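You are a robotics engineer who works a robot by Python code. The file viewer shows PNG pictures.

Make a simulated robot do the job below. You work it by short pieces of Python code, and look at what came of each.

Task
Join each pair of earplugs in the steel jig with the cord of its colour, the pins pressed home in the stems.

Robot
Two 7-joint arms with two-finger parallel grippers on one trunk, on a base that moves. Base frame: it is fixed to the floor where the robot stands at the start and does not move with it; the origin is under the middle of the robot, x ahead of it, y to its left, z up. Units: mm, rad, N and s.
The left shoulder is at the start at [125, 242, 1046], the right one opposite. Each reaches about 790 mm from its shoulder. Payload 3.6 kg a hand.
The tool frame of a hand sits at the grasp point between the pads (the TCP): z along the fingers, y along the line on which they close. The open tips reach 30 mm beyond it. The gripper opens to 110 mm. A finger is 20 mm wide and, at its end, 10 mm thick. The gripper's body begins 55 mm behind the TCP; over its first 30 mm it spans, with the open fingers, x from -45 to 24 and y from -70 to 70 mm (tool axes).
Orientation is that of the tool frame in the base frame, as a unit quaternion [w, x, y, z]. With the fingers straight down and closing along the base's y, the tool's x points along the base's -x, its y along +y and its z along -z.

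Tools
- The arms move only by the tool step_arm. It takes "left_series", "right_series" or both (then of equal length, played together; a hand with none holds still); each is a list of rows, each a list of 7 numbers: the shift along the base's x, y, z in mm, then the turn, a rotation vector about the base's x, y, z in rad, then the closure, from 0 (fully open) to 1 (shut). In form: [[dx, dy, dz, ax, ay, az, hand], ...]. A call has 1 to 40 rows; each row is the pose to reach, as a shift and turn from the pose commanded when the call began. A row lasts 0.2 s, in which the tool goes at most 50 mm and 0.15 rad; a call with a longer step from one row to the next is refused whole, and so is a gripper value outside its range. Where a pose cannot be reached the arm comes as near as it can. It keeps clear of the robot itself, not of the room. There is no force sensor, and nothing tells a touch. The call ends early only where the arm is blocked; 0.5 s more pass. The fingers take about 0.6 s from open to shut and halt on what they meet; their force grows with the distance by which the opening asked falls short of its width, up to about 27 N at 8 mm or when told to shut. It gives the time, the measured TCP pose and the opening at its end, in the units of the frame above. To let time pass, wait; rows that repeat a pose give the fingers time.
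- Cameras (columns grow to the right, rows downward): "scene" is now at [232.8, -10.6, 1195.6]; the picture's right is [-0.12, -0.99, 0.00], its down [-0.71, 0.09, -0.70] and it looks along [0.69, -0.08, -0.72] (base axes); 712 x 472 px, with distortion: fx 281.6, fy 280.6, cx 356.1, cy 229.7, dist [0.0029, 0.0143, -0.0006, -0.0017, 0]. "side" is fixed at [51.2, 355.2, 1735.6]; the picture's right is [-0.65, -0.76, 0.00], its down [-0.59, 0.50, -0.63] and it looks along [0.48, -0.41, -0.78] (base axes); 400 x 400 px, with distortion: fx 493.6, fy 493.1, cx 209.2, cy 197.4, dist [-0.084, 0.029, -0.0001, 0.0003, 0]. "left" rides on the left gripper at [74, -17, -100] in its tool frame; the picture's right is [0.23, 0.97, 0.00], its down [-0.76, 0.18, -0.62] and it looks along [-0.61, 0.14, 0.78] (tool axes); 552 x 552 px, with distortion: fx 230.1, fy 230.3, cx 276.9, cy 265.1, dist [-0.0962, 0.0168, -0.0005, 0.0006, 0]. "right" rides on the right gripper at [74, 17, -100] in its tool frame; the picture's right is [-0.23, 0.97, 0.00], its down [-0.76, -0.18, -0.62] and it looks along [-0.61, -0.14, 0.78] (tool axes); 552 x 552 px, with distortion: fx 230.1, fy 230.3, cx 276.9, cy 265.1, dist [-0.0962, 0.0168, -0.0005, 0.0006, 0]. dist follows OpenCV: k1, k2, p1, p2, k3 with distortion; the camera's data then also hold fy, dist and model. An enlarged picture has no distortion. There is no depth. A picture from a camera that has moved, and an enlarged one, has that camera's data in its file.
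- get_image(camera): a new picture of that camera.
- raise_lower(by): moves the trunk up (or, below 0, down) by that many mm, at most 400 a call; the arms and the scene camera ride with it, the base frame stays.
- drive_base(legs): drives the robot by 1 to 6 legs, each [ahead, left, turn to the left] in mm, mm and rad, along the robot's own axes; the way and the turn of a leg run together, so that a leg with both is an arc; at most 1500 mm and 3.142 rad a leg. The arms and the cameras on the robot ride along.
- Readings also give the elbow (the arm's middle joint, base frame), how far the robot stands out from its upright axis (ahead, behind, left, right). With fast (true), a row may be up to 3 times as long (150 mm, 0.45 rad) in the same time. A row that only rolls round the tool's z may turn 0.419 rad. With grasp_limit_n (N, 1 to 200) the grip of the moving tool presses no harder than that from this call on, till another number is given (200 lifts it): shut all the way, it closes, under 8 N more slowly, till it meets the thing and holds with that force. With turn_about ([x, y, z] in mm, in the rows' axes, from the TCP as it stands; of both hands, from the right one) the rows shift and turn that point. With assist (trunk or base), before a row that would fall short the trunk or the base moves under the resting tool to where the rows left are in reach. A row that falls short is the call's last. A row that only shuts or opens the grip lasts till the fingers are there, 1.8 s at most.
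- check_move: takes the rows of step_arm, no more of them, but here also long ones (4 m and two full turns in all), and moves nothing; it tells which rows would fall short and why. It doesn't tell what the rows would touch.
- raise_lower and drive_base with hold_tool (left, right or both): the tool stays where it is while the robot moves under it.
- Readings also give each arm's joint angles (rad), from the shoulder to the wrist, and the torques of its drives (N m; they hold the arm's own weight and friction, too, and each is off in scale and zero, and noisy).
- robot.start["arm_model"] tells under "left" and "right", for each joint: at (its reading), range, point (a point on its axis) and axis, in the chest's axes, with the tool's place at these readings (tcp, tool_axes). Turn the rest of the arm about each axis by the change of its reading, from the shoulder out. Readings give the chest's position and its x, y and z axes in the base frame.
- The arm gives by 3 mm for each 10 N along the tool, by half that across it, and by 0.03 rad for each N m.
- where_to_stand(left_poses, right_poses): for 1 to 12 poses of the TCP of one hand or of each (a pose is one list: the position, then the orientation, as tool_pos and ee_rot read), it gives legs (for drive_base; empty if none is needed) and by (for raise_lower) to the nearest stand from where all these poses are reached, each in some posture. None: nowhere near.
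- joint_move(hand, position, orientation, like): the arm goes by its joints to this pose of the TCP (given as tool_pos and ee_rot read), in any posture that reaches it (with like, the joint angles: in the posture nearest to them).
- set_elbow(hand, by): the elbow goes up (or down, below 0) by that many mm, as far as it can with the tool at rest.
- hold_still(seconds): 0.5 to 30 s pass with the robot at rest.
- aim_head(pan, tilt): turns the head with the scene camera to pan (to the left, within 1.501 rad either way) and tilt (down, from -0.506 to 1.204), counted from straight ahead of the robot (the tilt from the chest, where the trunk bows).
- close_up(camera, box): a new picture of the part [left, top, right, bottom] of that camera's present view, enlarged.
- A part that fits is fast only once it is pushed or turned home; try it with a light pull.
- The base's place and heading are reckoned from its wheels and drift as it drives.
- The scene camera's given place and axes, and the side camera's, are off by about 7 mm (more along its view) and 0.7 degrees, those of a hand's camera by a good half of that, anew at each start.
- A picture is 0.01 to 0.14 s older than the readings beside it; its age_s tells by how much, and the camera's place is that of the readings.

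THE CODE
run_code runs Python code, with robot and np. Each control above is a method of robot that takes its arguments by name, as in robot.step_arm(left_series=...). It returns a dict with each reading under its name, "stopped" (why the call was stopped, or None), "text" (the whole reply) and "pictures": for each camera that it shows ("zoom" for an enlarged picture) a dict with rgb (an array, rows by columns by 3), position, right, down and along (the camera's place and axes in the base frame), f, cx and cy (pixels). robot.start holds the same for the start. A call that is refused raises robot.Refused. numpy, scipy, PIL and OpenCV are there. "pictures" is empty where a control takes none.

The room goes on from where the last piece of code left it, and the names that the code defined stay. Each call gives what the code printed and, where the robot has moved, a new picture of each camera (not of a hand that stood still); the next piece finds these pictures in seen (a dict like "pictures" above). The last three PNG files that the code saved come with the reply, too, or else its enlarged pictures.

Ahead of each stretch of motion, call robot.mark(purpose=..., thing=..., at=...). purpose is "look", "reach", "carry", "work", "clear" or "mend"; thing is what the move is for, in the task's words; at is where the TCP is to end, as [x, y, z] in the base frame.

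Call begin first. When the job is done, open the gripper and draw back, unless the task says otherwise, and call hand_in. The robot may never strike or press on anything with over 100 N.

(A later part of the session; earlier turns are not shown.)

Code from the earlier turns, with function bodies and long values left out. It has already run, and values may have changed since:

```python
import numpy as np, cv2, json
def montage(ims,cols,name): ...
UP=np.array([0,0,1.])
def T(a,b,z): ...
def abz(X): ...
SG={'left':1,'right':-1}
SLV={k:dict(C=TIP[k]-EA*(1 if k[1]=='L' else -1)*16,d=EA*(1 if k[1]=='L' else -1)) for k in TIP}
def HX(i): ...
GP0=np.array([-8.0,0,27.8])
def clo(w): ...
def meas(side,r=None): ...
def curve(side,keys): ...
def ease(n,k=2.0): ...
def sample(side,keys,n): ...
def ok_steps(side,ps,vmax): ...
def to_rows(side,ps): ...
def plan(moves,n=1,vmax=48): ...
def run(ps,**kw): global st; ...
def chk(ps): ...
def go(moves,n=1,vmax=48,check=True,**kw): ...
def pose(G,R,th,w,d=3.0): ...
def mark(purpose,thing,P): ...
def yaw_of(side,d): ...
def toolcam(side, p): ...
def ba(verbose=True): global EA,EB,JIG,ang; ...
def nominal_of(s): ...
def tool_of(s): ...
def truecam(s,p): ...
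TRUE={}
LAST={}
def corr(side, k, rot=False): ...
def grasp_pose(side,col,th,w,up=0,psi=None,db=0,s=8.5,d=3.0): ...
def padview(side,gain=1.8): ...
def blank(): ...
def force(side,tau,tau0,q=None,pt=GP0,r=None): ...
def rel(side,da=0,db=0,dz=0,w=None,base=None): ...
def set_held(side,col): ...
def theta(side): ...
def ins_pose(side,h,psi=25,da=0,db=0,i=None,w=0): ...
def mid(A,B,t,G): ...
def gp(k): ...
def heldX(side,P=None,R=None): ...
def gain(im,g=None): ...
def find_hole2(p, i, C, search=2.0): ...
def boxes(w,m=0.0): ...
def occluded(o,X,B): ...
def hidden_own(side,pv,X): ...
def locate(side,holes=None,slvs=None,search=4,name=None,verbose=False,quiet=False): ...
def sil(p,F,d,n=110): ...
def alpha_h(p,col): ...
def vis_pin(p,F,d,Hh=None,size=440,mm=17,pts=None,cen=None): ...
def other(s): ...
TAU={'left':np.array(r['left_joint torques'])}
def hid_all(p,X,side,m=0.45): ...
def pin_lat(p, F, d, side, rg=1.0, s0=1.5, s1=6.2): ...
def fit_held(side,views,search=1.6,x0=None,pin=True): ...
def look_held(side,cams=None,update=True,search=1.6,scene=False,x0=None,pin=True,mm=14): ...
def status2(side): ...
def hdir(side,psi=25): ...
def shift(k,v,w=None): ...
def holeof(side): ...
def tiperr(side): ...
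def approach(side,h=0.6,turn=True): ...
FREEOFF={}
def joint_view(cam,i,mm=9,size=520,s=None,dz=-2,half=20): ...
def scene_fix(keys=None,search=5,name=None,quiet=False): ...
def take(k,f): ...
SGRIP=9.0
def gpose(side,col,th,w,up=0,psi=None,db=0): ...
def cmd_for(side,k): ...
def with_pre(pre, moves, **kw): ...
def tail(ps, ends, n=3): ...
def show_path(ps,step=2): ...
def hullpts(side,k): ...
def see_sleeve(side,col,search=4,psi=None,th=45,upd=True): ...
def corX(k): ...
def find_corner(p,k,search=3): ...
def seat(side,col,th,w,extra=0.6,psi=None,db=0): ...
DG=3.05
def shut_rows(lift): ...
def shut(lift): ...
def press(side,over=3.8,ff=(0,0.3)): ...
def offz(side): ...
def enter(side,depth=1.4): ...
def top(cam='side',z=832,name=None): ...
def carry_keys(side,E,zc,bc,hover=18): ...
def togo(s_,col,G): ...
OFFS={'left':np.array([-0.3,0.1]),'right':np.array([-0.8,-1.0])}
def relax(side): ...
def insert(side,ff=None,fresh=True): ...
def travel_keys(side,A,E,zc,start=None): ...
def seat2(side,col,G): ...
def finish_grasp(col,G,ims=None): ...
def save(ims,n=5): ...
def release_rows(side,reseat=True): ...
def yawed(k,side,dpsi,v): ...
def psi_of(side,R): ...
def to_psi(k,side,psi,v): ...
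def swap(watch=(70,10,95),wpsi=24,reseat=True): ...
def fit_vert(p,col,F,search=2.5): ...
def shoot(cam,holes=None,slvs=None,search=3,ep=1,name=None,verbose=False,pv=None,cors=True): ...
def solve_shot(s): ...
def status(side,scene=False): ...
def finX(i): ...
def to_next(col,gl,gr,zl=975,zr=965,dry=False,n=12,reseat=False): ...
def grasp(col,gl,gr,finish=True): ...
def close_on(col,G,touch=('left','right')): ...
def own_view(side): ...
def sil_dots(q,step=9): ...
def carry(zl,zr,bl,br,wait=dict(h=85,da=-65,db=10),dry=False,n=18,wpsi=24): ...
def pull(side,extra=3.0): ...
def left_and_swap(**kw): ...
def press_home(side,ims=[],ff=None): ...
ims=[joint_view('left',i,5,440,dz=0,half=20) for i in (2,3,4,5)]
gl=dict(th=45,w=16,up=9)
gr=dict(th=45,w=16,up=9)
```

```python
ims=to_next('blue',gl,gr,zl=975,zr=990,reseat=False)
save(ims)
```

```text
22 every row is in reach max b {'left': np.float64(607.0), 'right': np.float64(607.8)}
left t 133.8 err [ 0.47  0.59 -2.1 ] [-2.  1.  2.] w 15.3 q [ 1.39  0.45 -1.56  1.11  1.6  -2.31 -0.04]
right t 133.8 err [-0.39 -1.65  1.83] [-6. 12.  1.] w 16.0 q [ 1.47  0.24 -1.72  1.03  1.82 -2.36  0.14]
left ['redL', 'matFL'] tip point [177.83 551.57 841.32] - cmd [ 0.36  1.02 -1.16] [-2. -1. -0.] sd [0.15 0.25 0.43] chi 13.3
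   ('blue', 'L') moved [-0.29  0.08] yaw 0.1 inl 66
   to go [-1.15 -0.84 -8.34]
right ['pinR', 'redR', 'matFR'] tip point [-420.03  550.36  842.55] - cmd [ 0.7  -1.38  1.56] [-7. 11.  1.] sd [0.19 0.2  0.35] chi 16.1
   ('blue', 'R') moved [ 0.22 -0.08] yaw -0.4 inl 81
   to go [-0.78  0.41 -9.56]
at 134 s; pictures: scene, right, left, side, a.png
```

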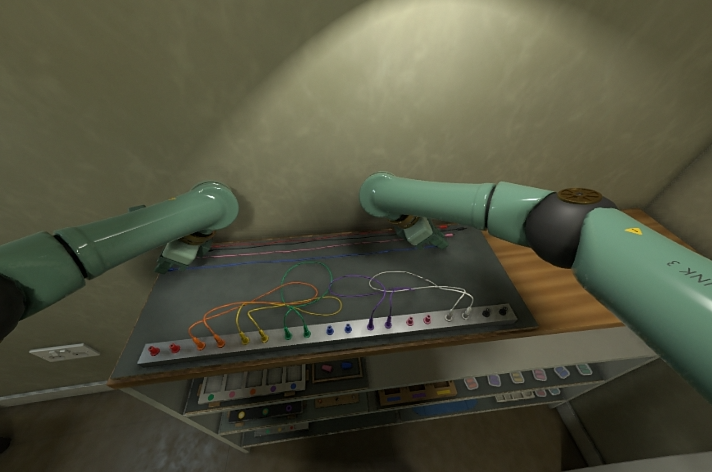

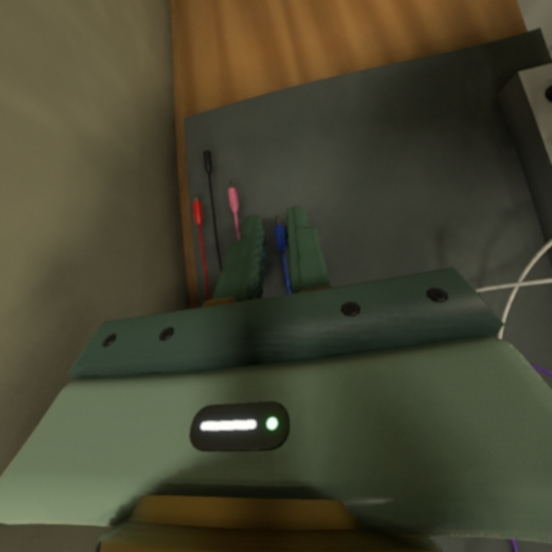

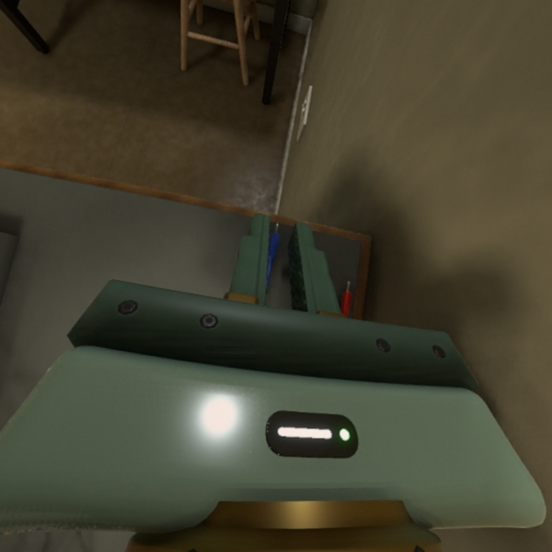

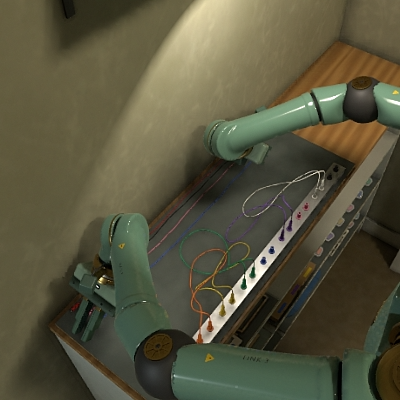

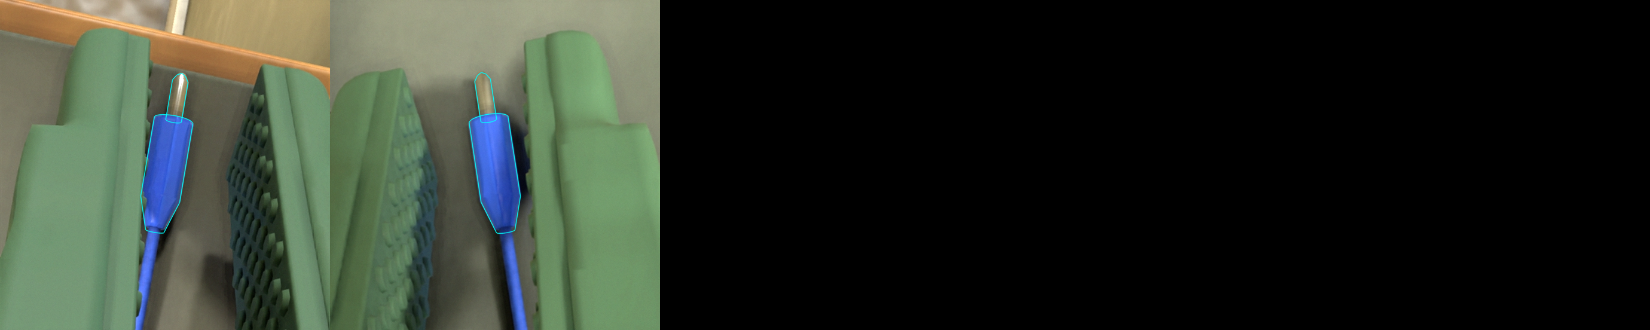

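```python
ok,ims=grasp('blue',gl,gr,finish=False); save(ims)
```

```text
left t 135.1 err [-1.44  0.52 -0.84] [-3.  2. -6.] w 15.3 q [ 1.38  0.44 -1.56  1.1   1.58 -2.29 -0.05]
right t 135.1 err [-1.99 -1.44  3.62] [-9. 11.  2.] w 15.9 q [ 1.45  0.22 -1.71  0.99  1.78 -2.33  0.12]
left force [1.01 1.59 1.29]
right force [-0.94  1.55  1.6 ]
left ['redL', 'matFL'] tip point [176.24 550.04 832.73] - cmd [-0.08  0.33 -0.51] [-4.  0. -3.] sd [0.15 0.26 0.41] chi 10.8
   ('blue', 'L') moved [-0.15 -0.18] yaw -0.3 inl 77
   to go [0.29 0.51 0.25]
right ['pinR', 'redR', 'matFR'] tip point [-421.22  550.89  833.57] - cmd [ 0.28 -1.27  3.85] [-9. 12.  2.] sd [0.19 0.2  0.34] chi 18.8
   ('blue', 'R') moved [-0.05  0.  ] yaw -0.1 inl 78
   to go [ 0.37 -0.11 -0.59]
at 135 s; pictures: scene, right, left, side, a.png
```

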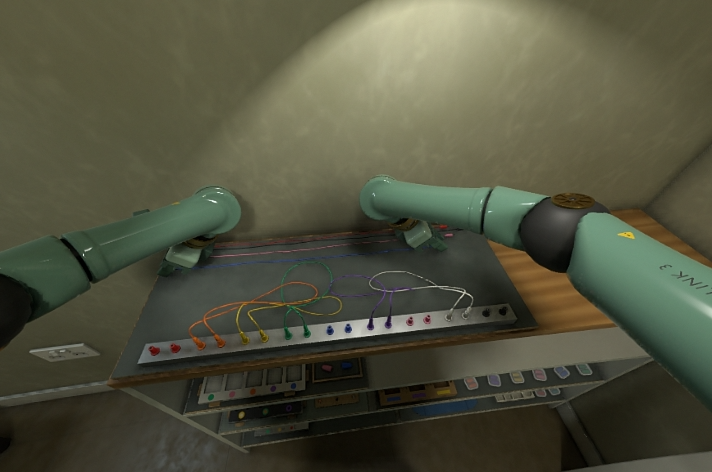

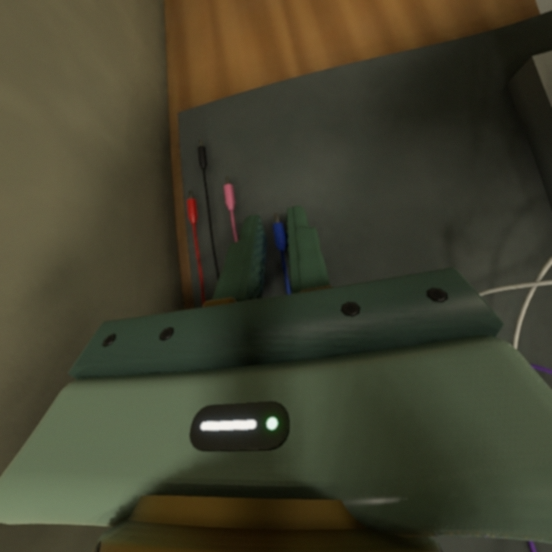

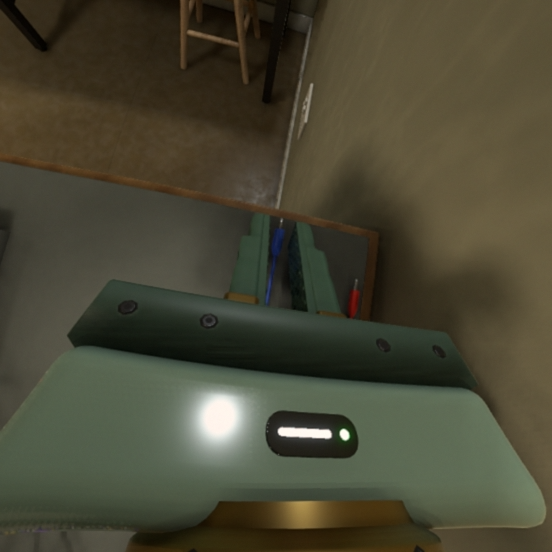

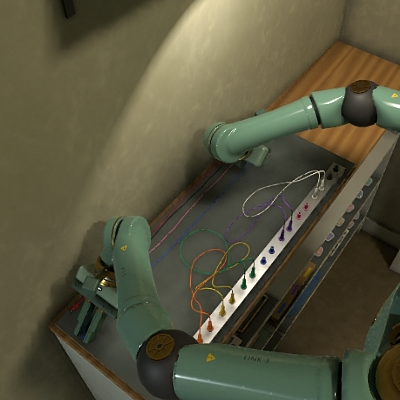

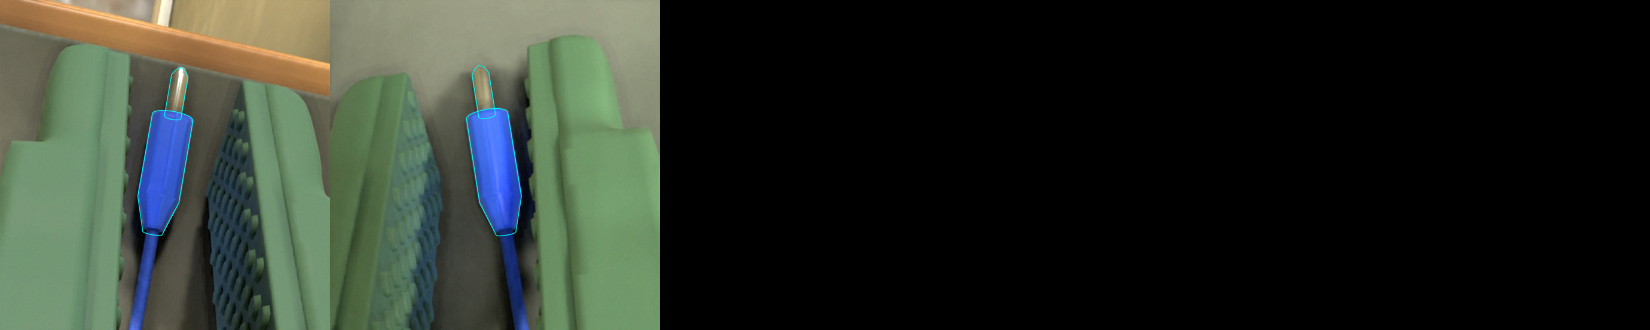

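```python
def close_on2(col,G,dz={'left':0,'right':0}):
    for s_ in SG:
        P,R=TRUE[s_]; TRUE[s_]=(P+UP*togo(s_,col,G)[2],R); set_held(s_,col)
    r=run({s_:[rel(s_,0,0,-dz[s_]),rel(s_,0,0,-dz[s_],w=0)] for s_ in SG})
    for s_ in SG: print(s_,'force',force(s_,r[s_+'_joint torques'],TAU[s_])[0])
    return all(4.0<r[s_+'_width']<6.5 for s_ in SG)
print(close_on2('blue',{'left':gl,'right':gr},{'left':0.8,'right':0.8}))
save([own_view('left'),own_view('right')])
```

```text
left held F [-1.29  0.   34.42] theta 45.1
right held F [-1.73  0.   33.94] theta 44.9
left t 135.8 err [-1.52  0.4   0.16] [-1.  4. -6.] w 5.0 q [ 1.38  0.44 -1.56  1.1   1.58 -2.3  -0.04]
right t 135.8 err [-1.1  -1.76  3.92] [-8.  6. -7.] w 5.1 q [ 1.45  0.21 -1.72  0.97  1.78 -2.34  0.12]
left force [ 0.75 -0.34  3.71]
right force [-0.7 -0.7  5.8]
True
at 136 s; pictures: scene, right, left, side, a.png
```

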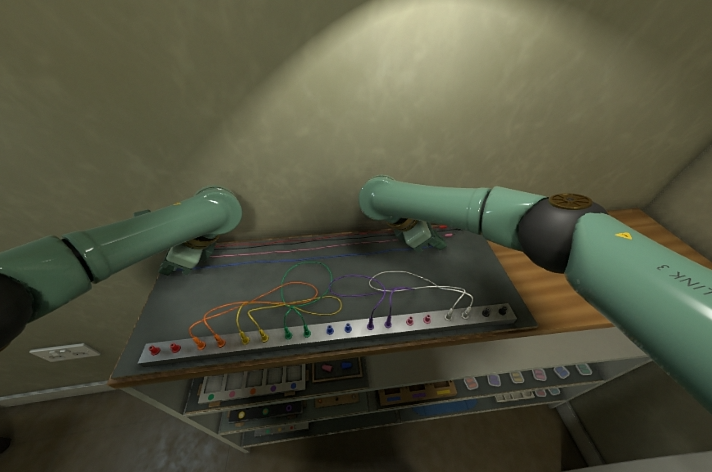

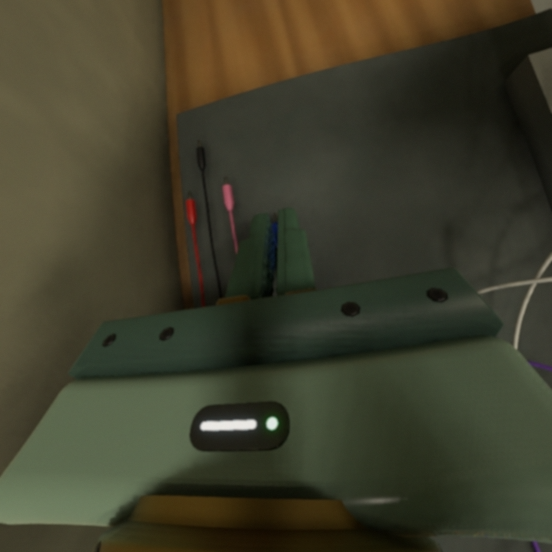

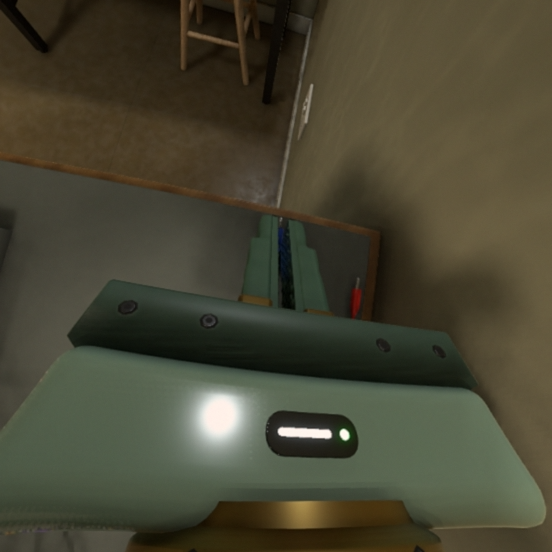

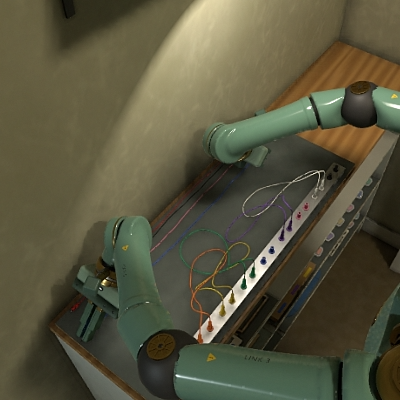

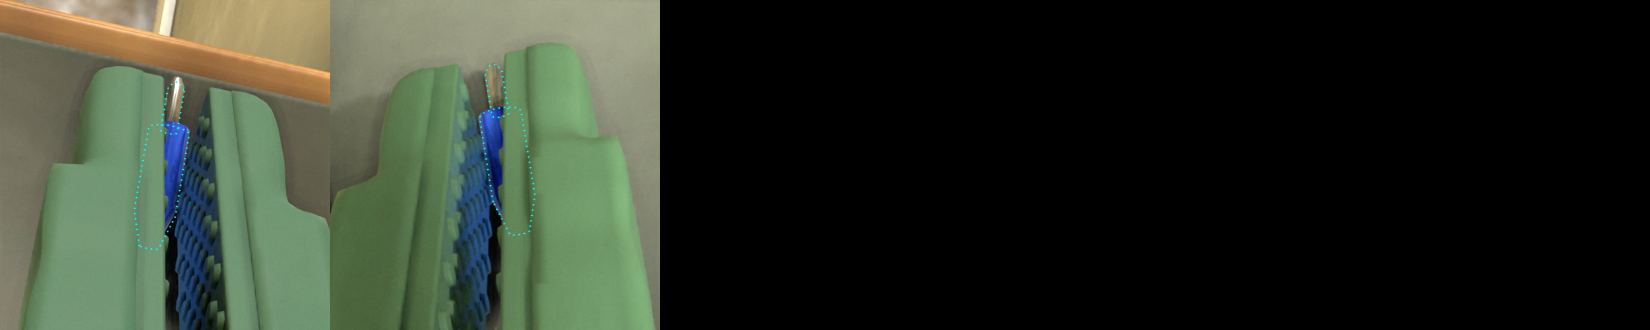

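```python
PSI={'left':36,'right':36}
carry(980,985,510,520,dry=True)
```

```text
23 every row is in reach max b {'left': np.float64(606.5), 'right': np.float64(609.1)} span grows by 0.0
0 (array([176., 550., 846.]), 'maxb', np.float64(607.0)) (array([-422.,  552.,  841.]), 'maxb', np.float64(609.0))
3 (array([155., 531., 930.]), 'maxb', np.float64(588.0)) (array([-398.,  541.,  911.]), 'maxb', np.float64(598.0))
6 (array([ 98., 522., 966.]), 'maxb', np.float64(575.0)) (array([-365.,  519.,  951.]), 'maxb', np.float64(575.0))
9 (array([ 19., 508., 980.]), 'maxb', np.float64(553.0)) (array([-338.,  495.,  973.]), 'maxb', np.float64(546.0))
12 (array([-66., 482., 980.]), 'maxb', np.float64(516.0)) (array([-312.,  465.,  984.]), 'maxb', np.float64(511.0))
15 (array([-139.,  416.,  973.]), 'maxb', np.float64(439.0)) (array([-285.,  427.,  981.]), 'maxb', np.float64(467.0))
18 (array([-157.,  366.,  920.]), 'maxb', np.float64(383.0)) (array([-258.,  383.,  967.]), 'maxb', np.float64(416.0))
21 (array([-157.,  365.,  888.]), 'maxb', np.float64(383.0)) (array([-254.,  376.,  964.]), 'maxb', np.float64(409.0))
at 136 s; pictures: scene, side
```

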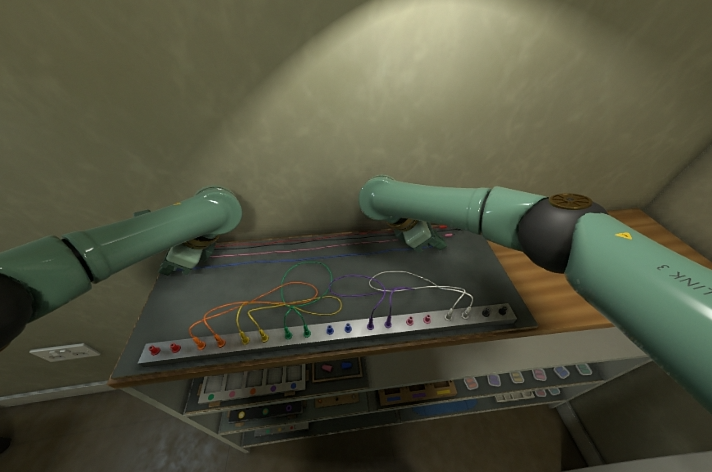

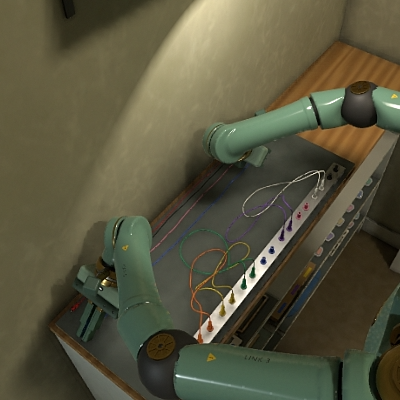

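```python
ims=carry(980,985,510,520); save(ims)
```

```text
23 every row is in reach max b {'left': np.float64(606.5), 'right': np.float64(609.1)} span grows by 0.0
left t 140.8 err [-2.23 -0.76 -0.37] [-4. -1.  3.] w 5.0 q [ 0.85  0.7  -1.23  2.34  0.89 -1.31  0.92]
right t 140.8 err [-2.48 -1.41  2.85] [-0. 10. -5.] w 5.1 q [ 1.04  1.01 -1.05  2.4   1.49 -1.15  0.45]
left [9, 's5', 's6', 's7', 's10', 's11'] tip point [-157.65  365.27  883.3 ] - cmd [-0.42  0.12 -1.59] [-6. -2.  3.] sd [0.18 0.18 0.1 ] chi 7.0
right [9, 12, 's11', 's10'] tip point [-255.46  375.26  965.62] - cmd [-1.16 -0.88  1.88] [ 0.  8. -5.] sd [0.11 0.2  0.23] chi 2.2
left in hand: along 0.55 out 0.19 y -0.00 pitch 0.007 yaw -0.004 pts [6, 76] pin [(np.float64(-0.08), 1, 0.16), (np.float64(0.03), 2, 0.34)]
   tip - hole [ 0.24 -0.17  2.36] lean (a,b) [ 1. -5.] theta 44.7
at 141 s; pictures: scene, right, left, side, a.png
```

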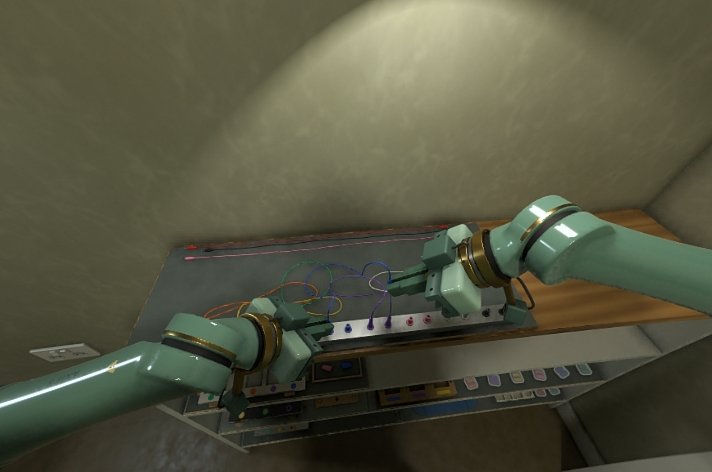

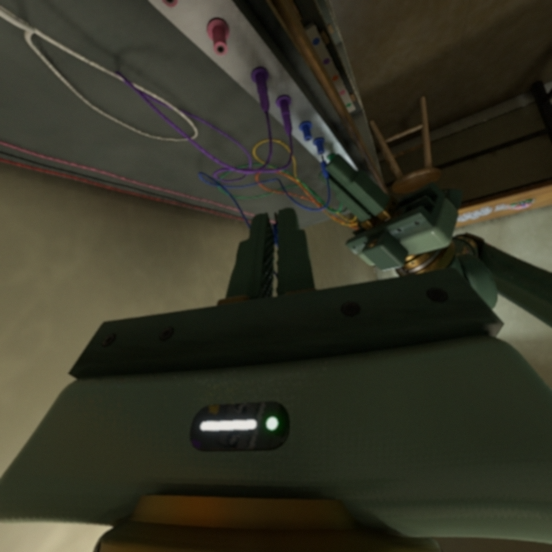

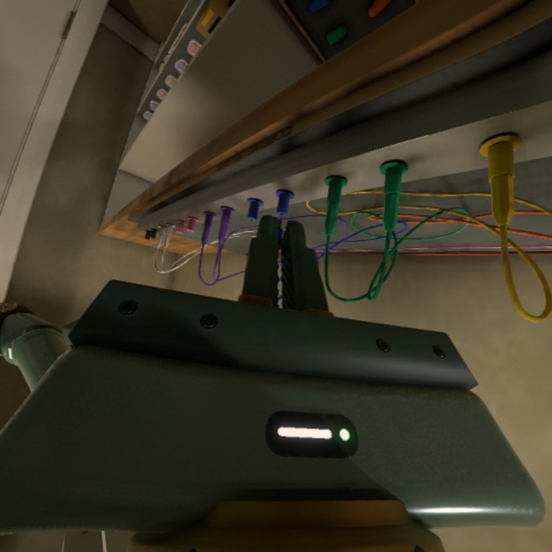

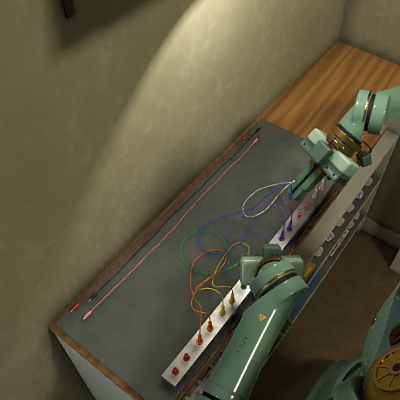

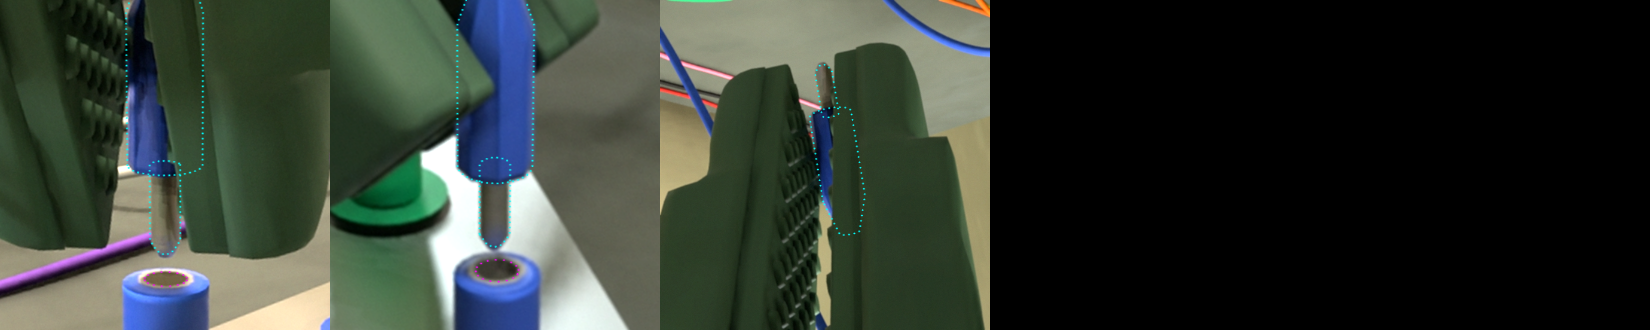

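```python
def press_home(side,ims=[],ff=None):
    FREEOFF[side]=offz(side)[2]-0.3
    press(side,over=4.2,ff=ff or ((0,0.2) if side=='left' else (0,0.6))); ims=ims+status2(side); e=tiperr(side); dfl=offz(side)[2]-FREEOFF[side]; print('   deflection',round(dfl,2))
    if e[2]>-8.4 or dfl<3.0: print('HALT at press'); return False,ims
    ok,im2=pull(side,1.9 if side=='left' else 2.1); return ok,ims+im2[1:]
left_and_swap()
```

```text
left t 141.9 err [-0.37 -0.41 -0.81] [-4. -1.  3.] w 5.0 q [ 0.84  0.7  -1.24  2.33  0.87 -1.3   0.91]
   force [ 2.78 -2.16  3.51]
left [9, 's5', 's6', 's7', 's10', 's11'] tip point [-157.86  365.58  879.74] - cmd [-0.3   0.25 -0.49] [-5. -3.  4.] sd [0.18 0.18 0.1 ] chi 5.7
right [9, 12, 's11', 's10'] tip point [-255.43  375.14  965.7 ] - cmd [-1.14 -0.99  1.96] [-0.  8. -4.] sd [0.11 0.2  0.23] chi 2.4
left in hand: along 0.07 out -0.03 y 0.01 pitch 0.002 yaw 0.003 pts [6, 76] pin [(np.float64(-0.05), 1, 0.18), (np.float64(0.01), 2, 0.27)]
   tip - hole [ 0.06  0.18 -1.28] lean (a,b) [ 4. -5.] theta 44.6
left t 143.3 err [ 0.23 -1.03  3.12] [-12. -10.   3.] w 5.0 q [ 0.81  0.7  -1.24  2.32  0.83 -1.26  0.89]
   force [ 2.04 -0.76 12.4 ]
left ['s6', 's7', 's10', 's11'] tip point [-158.29  365.62  872.06] - cmd [-0.66  0.27  3.66] [-13. -10.   5.] sd [0.34 0.36 0.15] chi 6.1
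   tip - hole [-0.49  0.37 -8.95]
   deflection 4.45
left t 144.4 err [-1.57 -0.3  -0.94] [4. 5. 0.] w 5.0 q [ 0.83  0.69 -1.24  2.32  0.87 -1.29  0.9 ]
left [9, 's6', 's7', 's10', 's11'] tip point [-158.13  365.59  872.51] - cmd [-0.51  0.23 -2.25] [4. 3. 2.] sd [0.32 0.27 0.13] chi 5.2
   tip - hole [-0.11  0.03 -8.5 ]
   pull force [ 1.1  -1.05 -3.44] rose by 0.45
True
left t 148.0 err [-0.67 -1.7  -0.08] [-0.  1.  2.] w 12.1 q [ 1.09  1.01 -1.09  2.39  1.49 -1.14  0.46]
right t 148.0 err [-1.11 -1.71 -0.07] [-1.  6. -2.] w 5.1 q [ 0.83  0.72 -1.22  2.36  0.87 -1.3   0.91]
right [12, 's11', 's10', 's7', 's6', 's5'] tip point [-190.62  364.21  882.85] - cmd [-1.81 -2.04  0.91] [-2.  7. -5.] sd [0.06 0.23 0.12] chi 8.9
left [9, 's5', 's6'] tip point [-87.33 374.12 967.31] - cmd [ 0.3  -1.23 -1.59] [-1. -0.  4.] sd [0.31 0.24 0.33] chi 5.1
right in hand: along 0.22 out -0.31 y -0.08 pitch 0.011 yaw -0.002 pts [6, 77] pin [(np.float64(-0.02), 1, 0.11), (np.float64(-0.01), 2, 0.26)]
   tip - hole [-0.99 -0.83  2.89] lean (a,b) [-11.  -2.] theta 44.3
at 148 s; pictures: scene, right, left, side, a.png
```

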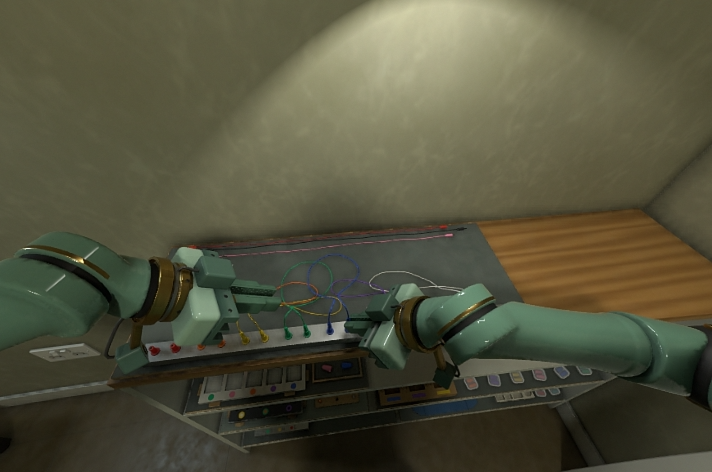

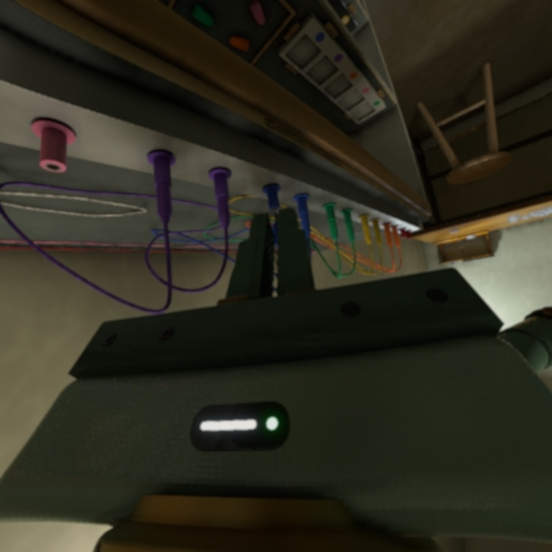

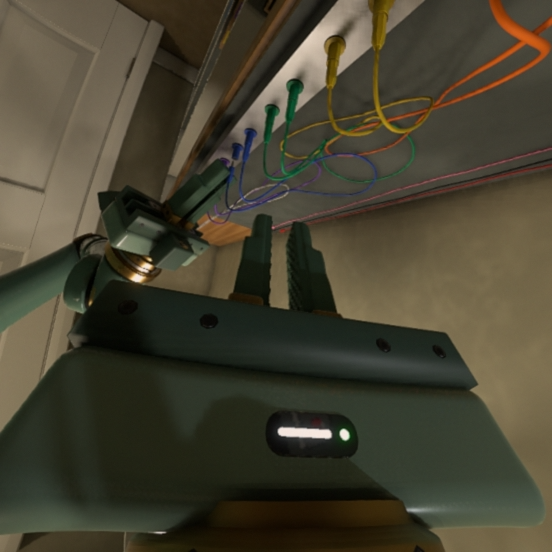

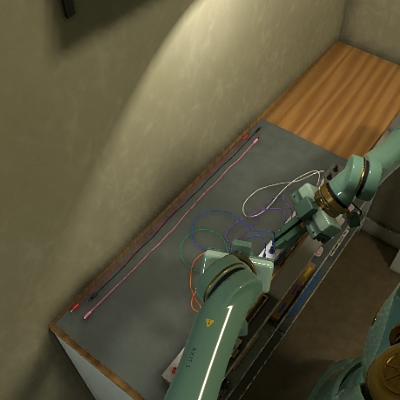

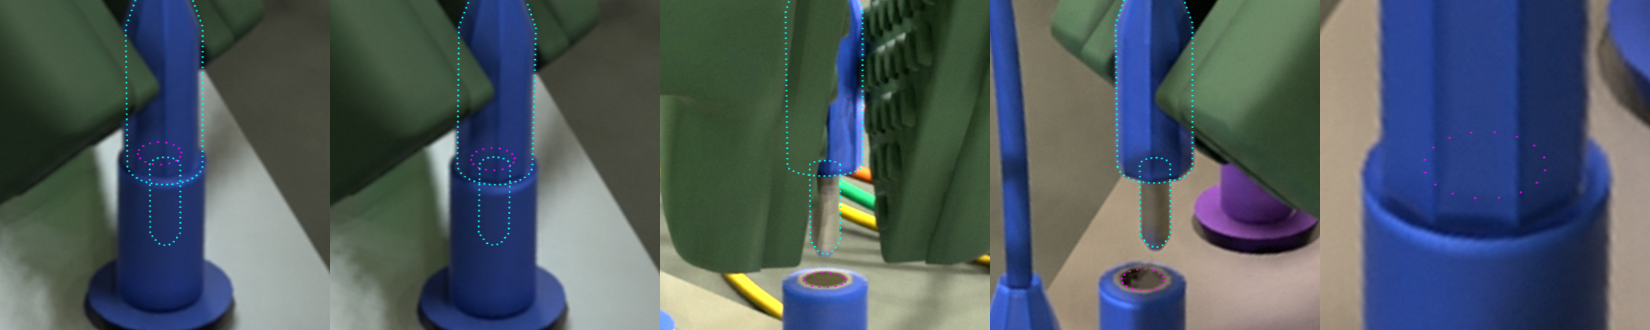

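```python
ok,ims=insert('right'); print(ok); save(ims[-4:]+[joint_view('left',9,5,400,dz=0)])
```

```text
right t 149.0 err [-2.7  -2.73  1.62] [-3. 10. -5.] w 5.1 q [ 0.82  0.72 -1.22  2.35  0.86 -1.29  0.9 ]
   force [1.92 0.28 0.96]
right [12, 's11', 's10', 's7', 's6', 's5'] tip point [-189.79  364.1   879.08] - cmd [-1.16 -2.14  2.33] [-4.  9. -5.] sd [0.06 0.22 0.12] chi 6.5
left ['s5', 's6', 's8'] tip point [-87.34 373.9  967.29] - cmd [ 0.29 -1.45 -1.61] [-1.  0.  3.] sd [0.33 0.29 0.36] chi 3.3
right in hand: along 0.20 out -0.03 y 0.06 pitch 0.003 yaw -0.002 pts [6, 76] pin [(np.float64(-0.04), 1, 0.09), (np.float64(-0.01), 2, 0.25)]
   tip - hole [-0.13 -0.94 -1.08] lean (a,b) [-13.  -1.] theta 44.1
HALT at entry
False
at 149 s; pictures: scene, right, side, a.png
```

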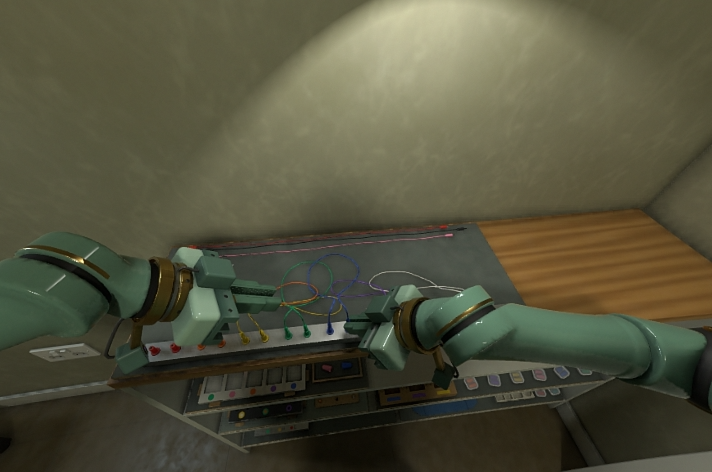

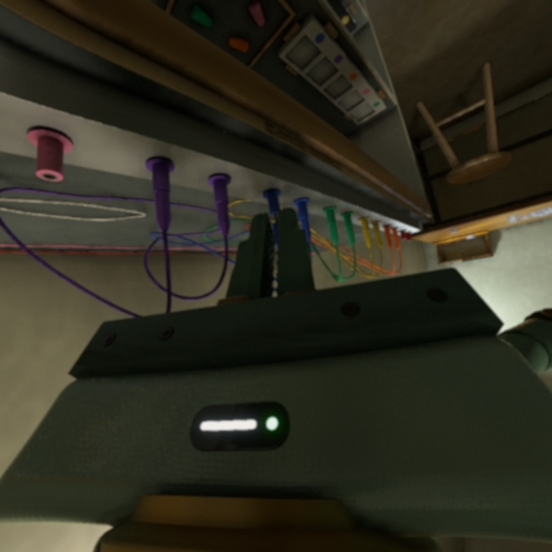

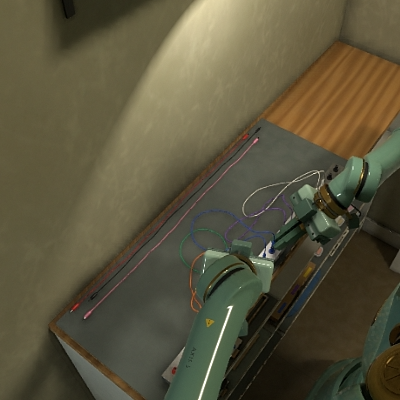

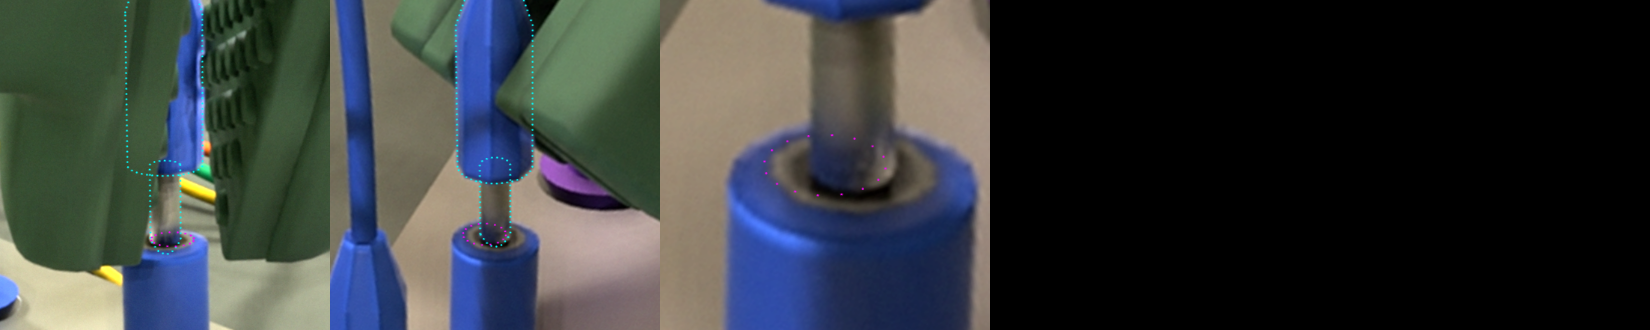

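```python
ok,ims=press_home('right',ff=(0,0.3)); print(ok); save(ims[-4:]+[joint_view('left',9,5,400,dz=0)])
```

```text
right t 150.5 err [-1.76 -2.81  7.04] [-10.  18.  -5.] w 5.1 q [ 0.79  0.72 -1.22  2.33  0.82 -1.25  0.88]
   force [ 0.21 -0.37  8.77]
right [12, 's11', 's10', 's7', 's6', 's5'] tip point [-189.28  365.17  871.04] - cmd [-0.79 -2.32  6.31] [-11.  17.  -6.] sd [0.05 0.23 0.1 ] chi 7.8
   tip - hole [ 0.5   0.24 -9.11]
   deflection 4.28
right t 151.2 err [-0.93 -2.84 -0.64] [ 0.  9. -4.] w 5.1 q [ 0.81  0.72 -1.22  2.33  0.84 -1.27  0.89]
right [12, 's10', 's7', 's6', 's5'] tip point [-189.31  365.42  871.05] - cmd [-0.81 -2.06 -0.05] [-2.  9. -4.] sd [0.05 0.24 0.11] chi 7.5
   tip - hole [ 0.34  0.34 -9.1 ]
   pull force [ 2.82  0.36 -4.08] rose by 0.01
True
at 151 s; pictures: scene, right, side, a.png
```

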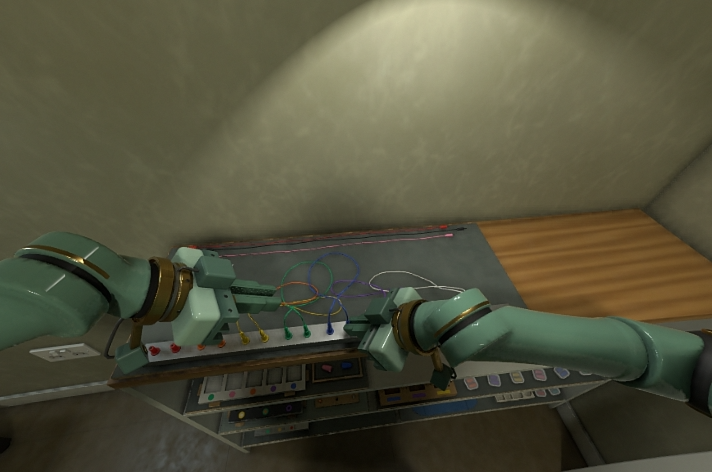

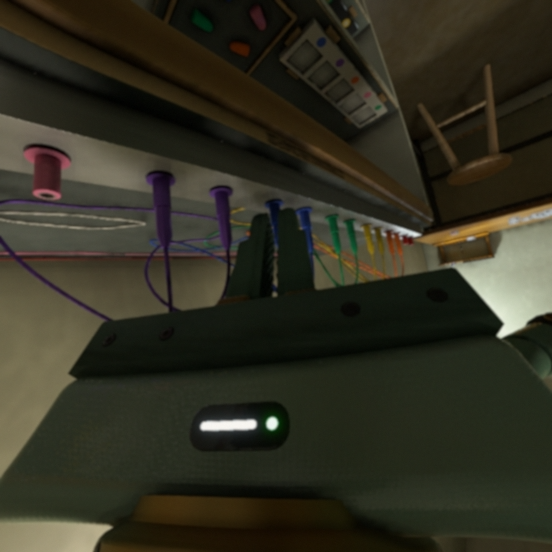

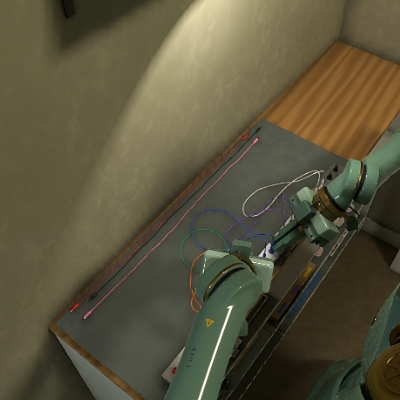

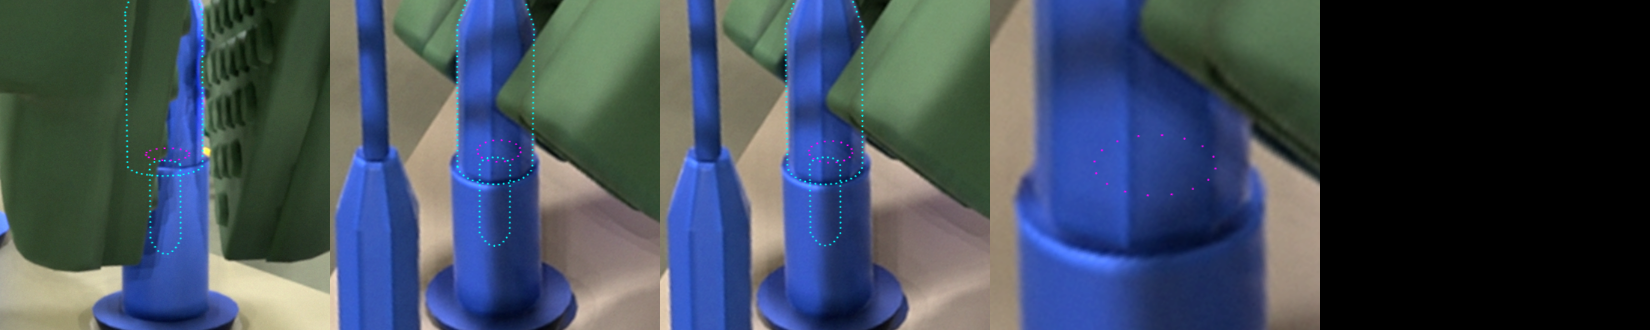

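```python
print(SGRIP,DG,GP0,OFFS)
for col,ths,psis in(('pink',(45,50),(0,5,8,12)),('black',(45,50,55),(18,22,27)),('red',(45,50,55),(30,34,38,42))):
  for th in ths:
    print(col,th,[(psi,[np.array([abz(x) for x in hullpts(s,gpose(s,col,th,13,psi=psi))]).max(0)[1].round(1) for s in SG]) for psi in psis])
```

```text
9.0 3.05 [-8.   0.  27.8] {'left': array([-0.3,  0.1]), 'right': array([-0.8, -1. ])}
pink 45 [(0, [np.float64(634.9), np.float64(637.3)]), (5, [np.float64(631.5), np.float64(633.9)]), (8, [np.float64(629.3), np.float64(631.7)]), (12, [np.float64(626.1), np.float64(628.5)])]
pink 50 [(0, [np.float64(634.9), np.float64(637.3)]), (5, [np.float64(630.9), np.float64(633.3)]), (8, [np.float64(628.3), np.float64(630.7)]), (12, [np.float64(624.6), np.float64(627.0)])]
black 45 [(18, [np.float64(640.2), np.float64(640.5)]), (22, [np.float64(636.5), np.float64(636.8)]), (27, [np.float64(631.6), np.float64(631.9)])]
black 50 [(18, [np.float64(638.0), np.float64(638.2)]), (22, [np.float64(633.8), np.float64(634.1)]), (27, [np.float64(628.4), np.float64(628.6)])]
black 55 [(18, [np.float64(635.9), np.float64(636.1)]), (22, [np.float64(631.2), np.float64(631.5)]), (27, [np.float64(625.2), np.float64(625.5)])]
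red 45 [(30, [np.float64(640.7), np.float64(640.8)]), (34, [np.float64(636.5), np.float64(636.6)]), (38, [np.float64(632.3), np.float64(632.4)]), (42, [np.float64(632.3), np.float64(632.4)])]
red 50 [(30, [np.float64(637.1), np.float64(637.2)]), (34, [np.float64(632.4), np.float64(632.6)]), (38, [np.float64(631.5), np.float64(631.7)]), (42, [np.float64(631.4), np.float64(631.6)])]
red 55 [(30, [np.float64(633.6), np.float64(633.8)]), (34, [np.float64(630.7), np.float64(630.8)]), (38, [np.float64(630.7), np.float64(630.8)]), (42, [np.float64(630.5), np.float64(630.6)])]
at 151 s; pictures: none, as the robot has not moved
```

```python
gl=dict(th=50,w=16,up=9,psi=12); gr=dict(th=50,w=14,up=9,psi=13,scoop=-4)
out=scene_fix([('pink','L'),('pink','R'),('red','L'),('red','R')],name='a.png')
to_next('pink',gl,gr,zl=985,zr=985,reseat=False,dry=True)
```

```text
scene [0, 1, 'matFL', 'matFR', 'matNL'] [-0.13  0.03 -0.16] chi 1.9
('pink', 'L') moved [-1.81  6.43] yaw -1.7 inl 47
('pink', 'R') moved [ 0.31 -0.57] yaw -0.3 inl 81
('red', 'L') moved [-0.17 -0.05] yaw -0.6 inl 48
('red', 'R') moved [ 0.16 -0.45] yaw 0.1 inl 81
22 right hand would fall short: row 5 (row 5: joint 4 at its end (1 is at the shoulder); short by 13.0 mm and 0.017 rad; another posture of the arm reaches the last pose; with assist the robot looks for a place from which the rows are in reach) max b {'left': np.float64(624.7), 'right': np.float64(627.1)}
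0 (array([-88., 375., 969.]), 'maxb', np.float64(407.0)) (array([-188.,  367.,  870.]), 'maxb', np.float64(385.0))
3 (array([-68., 386., 976.]), 'maxb', np.float64(421.0)) (array([-204.,  355.,  925.]), 'maxb', np.float64(374.0))
6 (array([-20., 418., 984.]), 'maxb', np.float64(461.0)) (array([-242.,  368.,  975.]), 'maxb', np.float64(398.0))
9 (array([ 27., 456., 985.]), 'maxb', np.float64(502.0)) (array([-306.,  430.,  984.]), 'maxb', np.float64(470.0))
12 (array([ 73., 507., 974.]), 'maxb', np.float64(553.0)) (array([-367.,  491.,  978.]), 'maxb', np.float64(536.0))
15 (array([116., 557., 942.]), 'maxb', np.float64(603.0)) (array([-424.,  554.,  946.]), 'maxb', np.float64(599.0))
18 (array([143., 579., 867.]), 'maxb', np.float64(625.0)) (array([-455.,  582.,  866.]), 'maxb', np.float64(627.0))
21 (array([143., 579., 842.]), 'maxb', np.float64(625.0)) (array([-455.,  582.,  841.]), 'maxb', np.float64(627.0))
at 151 s; pictures: scene, side, a.png
```

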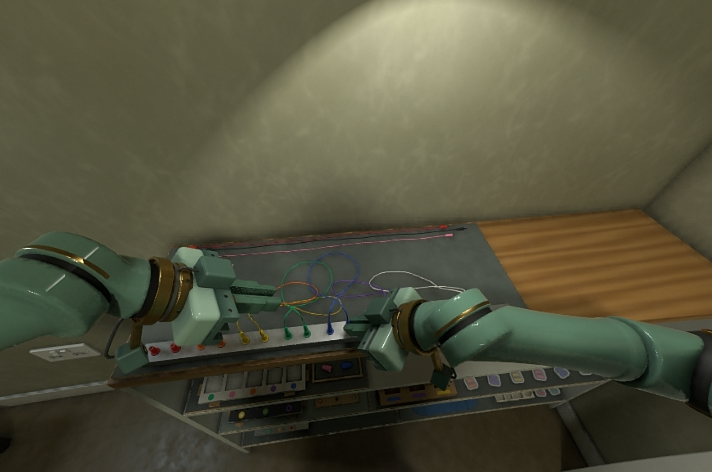

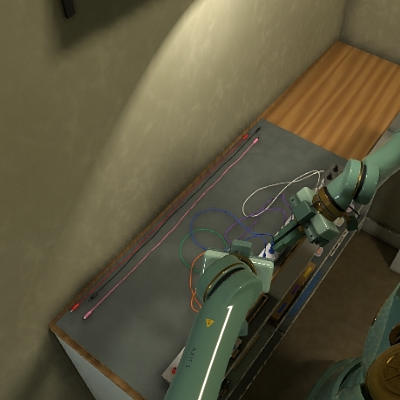

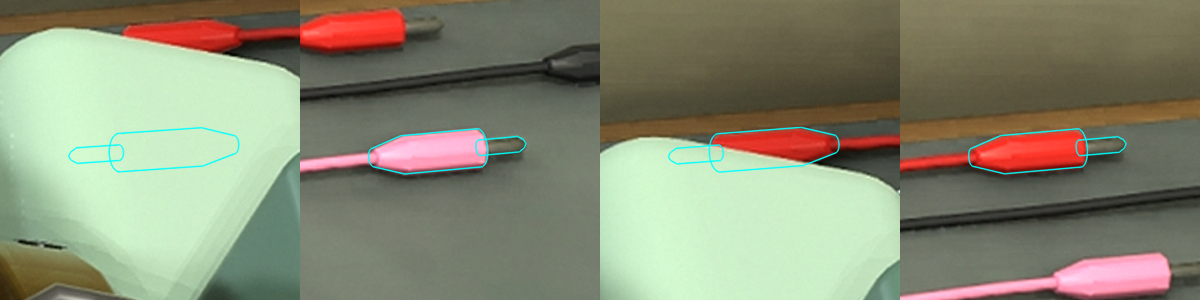

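```python
def travel_keys(side,A,E,zc,start=None):
    g0=gp(start or A); g1=gp(E); a0,a1=abz(g0),abz(g1); D=abs(a1[0]-a0[0]); sg=np.sign(a1[0]-a0[0]); K=[start] if start else []
    if a0[2]<zc-35:
        p0=psi_of(side,A[1]); k=to_psi(start or A,side,min(p0,(p0+22)/2),hdir(side,PSI[side])*7+UP*42); K+=[(k[0],k[1],A[2])]
        k=to_psi(start or A,side,min(p0,20),T(SG[side]*26,18,zc-18-a0[2])); K+=[(k[0],k[1],A[2])]; A=K[-1]
    if D>170: K+=[mid(A,E,0.5,T((a0[0]+a1[0])/2,a0[1]*0.55+a1[1]*0.45,zc)),mid(A,E,0.92,T(a1[0]-sg*25,a0[1]*0.1+a1[1]*0.9,zc-45))]
    else: K+=[mid(A,E,0.6,T(a0[0]*0.4+a1[0]*0.6,a0[1]*0.4+a1[1]*0.6,zc-10))]
    return K+[shift(E,UP*25)]
to_next('pink',gl,gr,zl=985,zr=985,reseat=False,dry=True)
```

```text
23 every row is in reach max b {'left': np.float64(624.7), 'right': np.float64(627.1)}
0 (array([-88., 375., 969.]), 'maxb', np.float64(407.0)) (array([-188.,  367.,  870.]), 'maxb', np.float64(385.0))
3 (array([-69., 388., 975.]), 'maxb', np.float64(424.0)) (array([-202.,  357.,  918.]), 'maxb', np.float64(382.0))
6 (array([-24., 423., 983.]), 'maxb', np.float64(465.0)) (array([-249.,  402.,  976.]), 'maxb', np.float64(442.0))
9 (array([ 20., 460., 985.]), 'maxb', np.float64(506.0)) (array([-295.,  436.,  984.]), 'maxb', np.float64(481.0))
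12 (array([ 63., 502., 978.]), 'maxb', np.float64(549.0)) (array([-347.,  480.,  983.]), 'maxb', np.float64(526.0))
15 (array([105., 546., 952.]), 'maxb', np.float64(593.0)) (array([-408.,  539.,  958.]), 'maxb', np.float64(585.0))
18 (array([138., 575., 884.]), 'maxb', np.float64(622.0)) (array([-450.,  578.,  885.]), 'maxb', np.float64(623.0))
21 (array([143., 579., 846.]), 'maxb', np.float64(625.0)) (array([-455.,  582.,  845.]), 'maxb', np.float64(627.0))
at 151 s; pictures: scene, side
```

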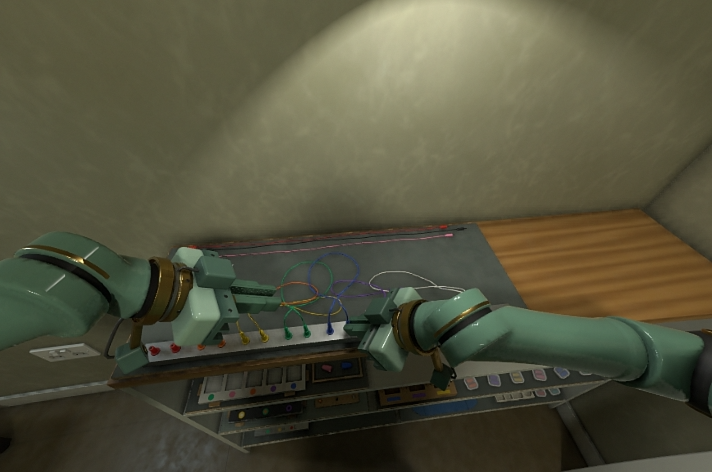

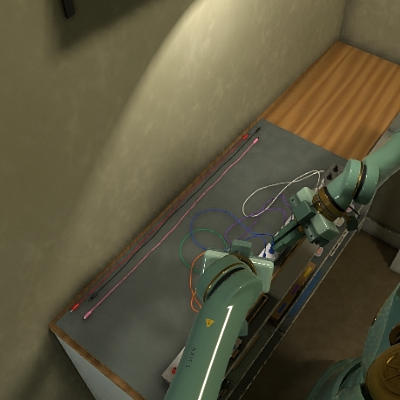

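```python
ims=to_next('pink',gl,gr,zl=985,zr=985,reseat=False); save(ims)
```

```text
23 every row is in reach max b {'left': np.float64(624.7), 'right': np.float64(627.1)}
left t 156.2 err [ 0.25 -0.35 -0.87] [-2. -3.  0.] w 15.4 q [ 1.42  0.35 -1.67  1.08  1.45 -2.19 -0.2 ]
right t 156.2 err [-1.18 -0.33  0.87] [-1. 12. -4.] w 13.3 q [ 1.44  0.3  -1.72  1.06  1.51 -2.19 -0.16]
left ['matFL'] tip point [142.24 577.67 841.92] - cmd [-0.42 -1.01 -0.54] [-4. -5. -1.] sd [0.32 0.27 0.49] chi 9.6
   ('pink', 'L') moved [-0.43 -0.82] yaw -0.4 inl 81
   to go [-0.51  0.29 -8.96]
right ['matFR'] tip point [-455.04  580.9   842.6 ] - cmd [ 0.19 -1.17  1.64] [-3. 17. -2.] sd [0.4  0.27 0.45] chi 13.7
   ('pink', 'R') moved [ 0.07 -0.59] yaw -0.2 inl 52
   to go [-0.41 -0.31 -9.64]
at 156 s; pictures: scene, right, left, side, a.png
```

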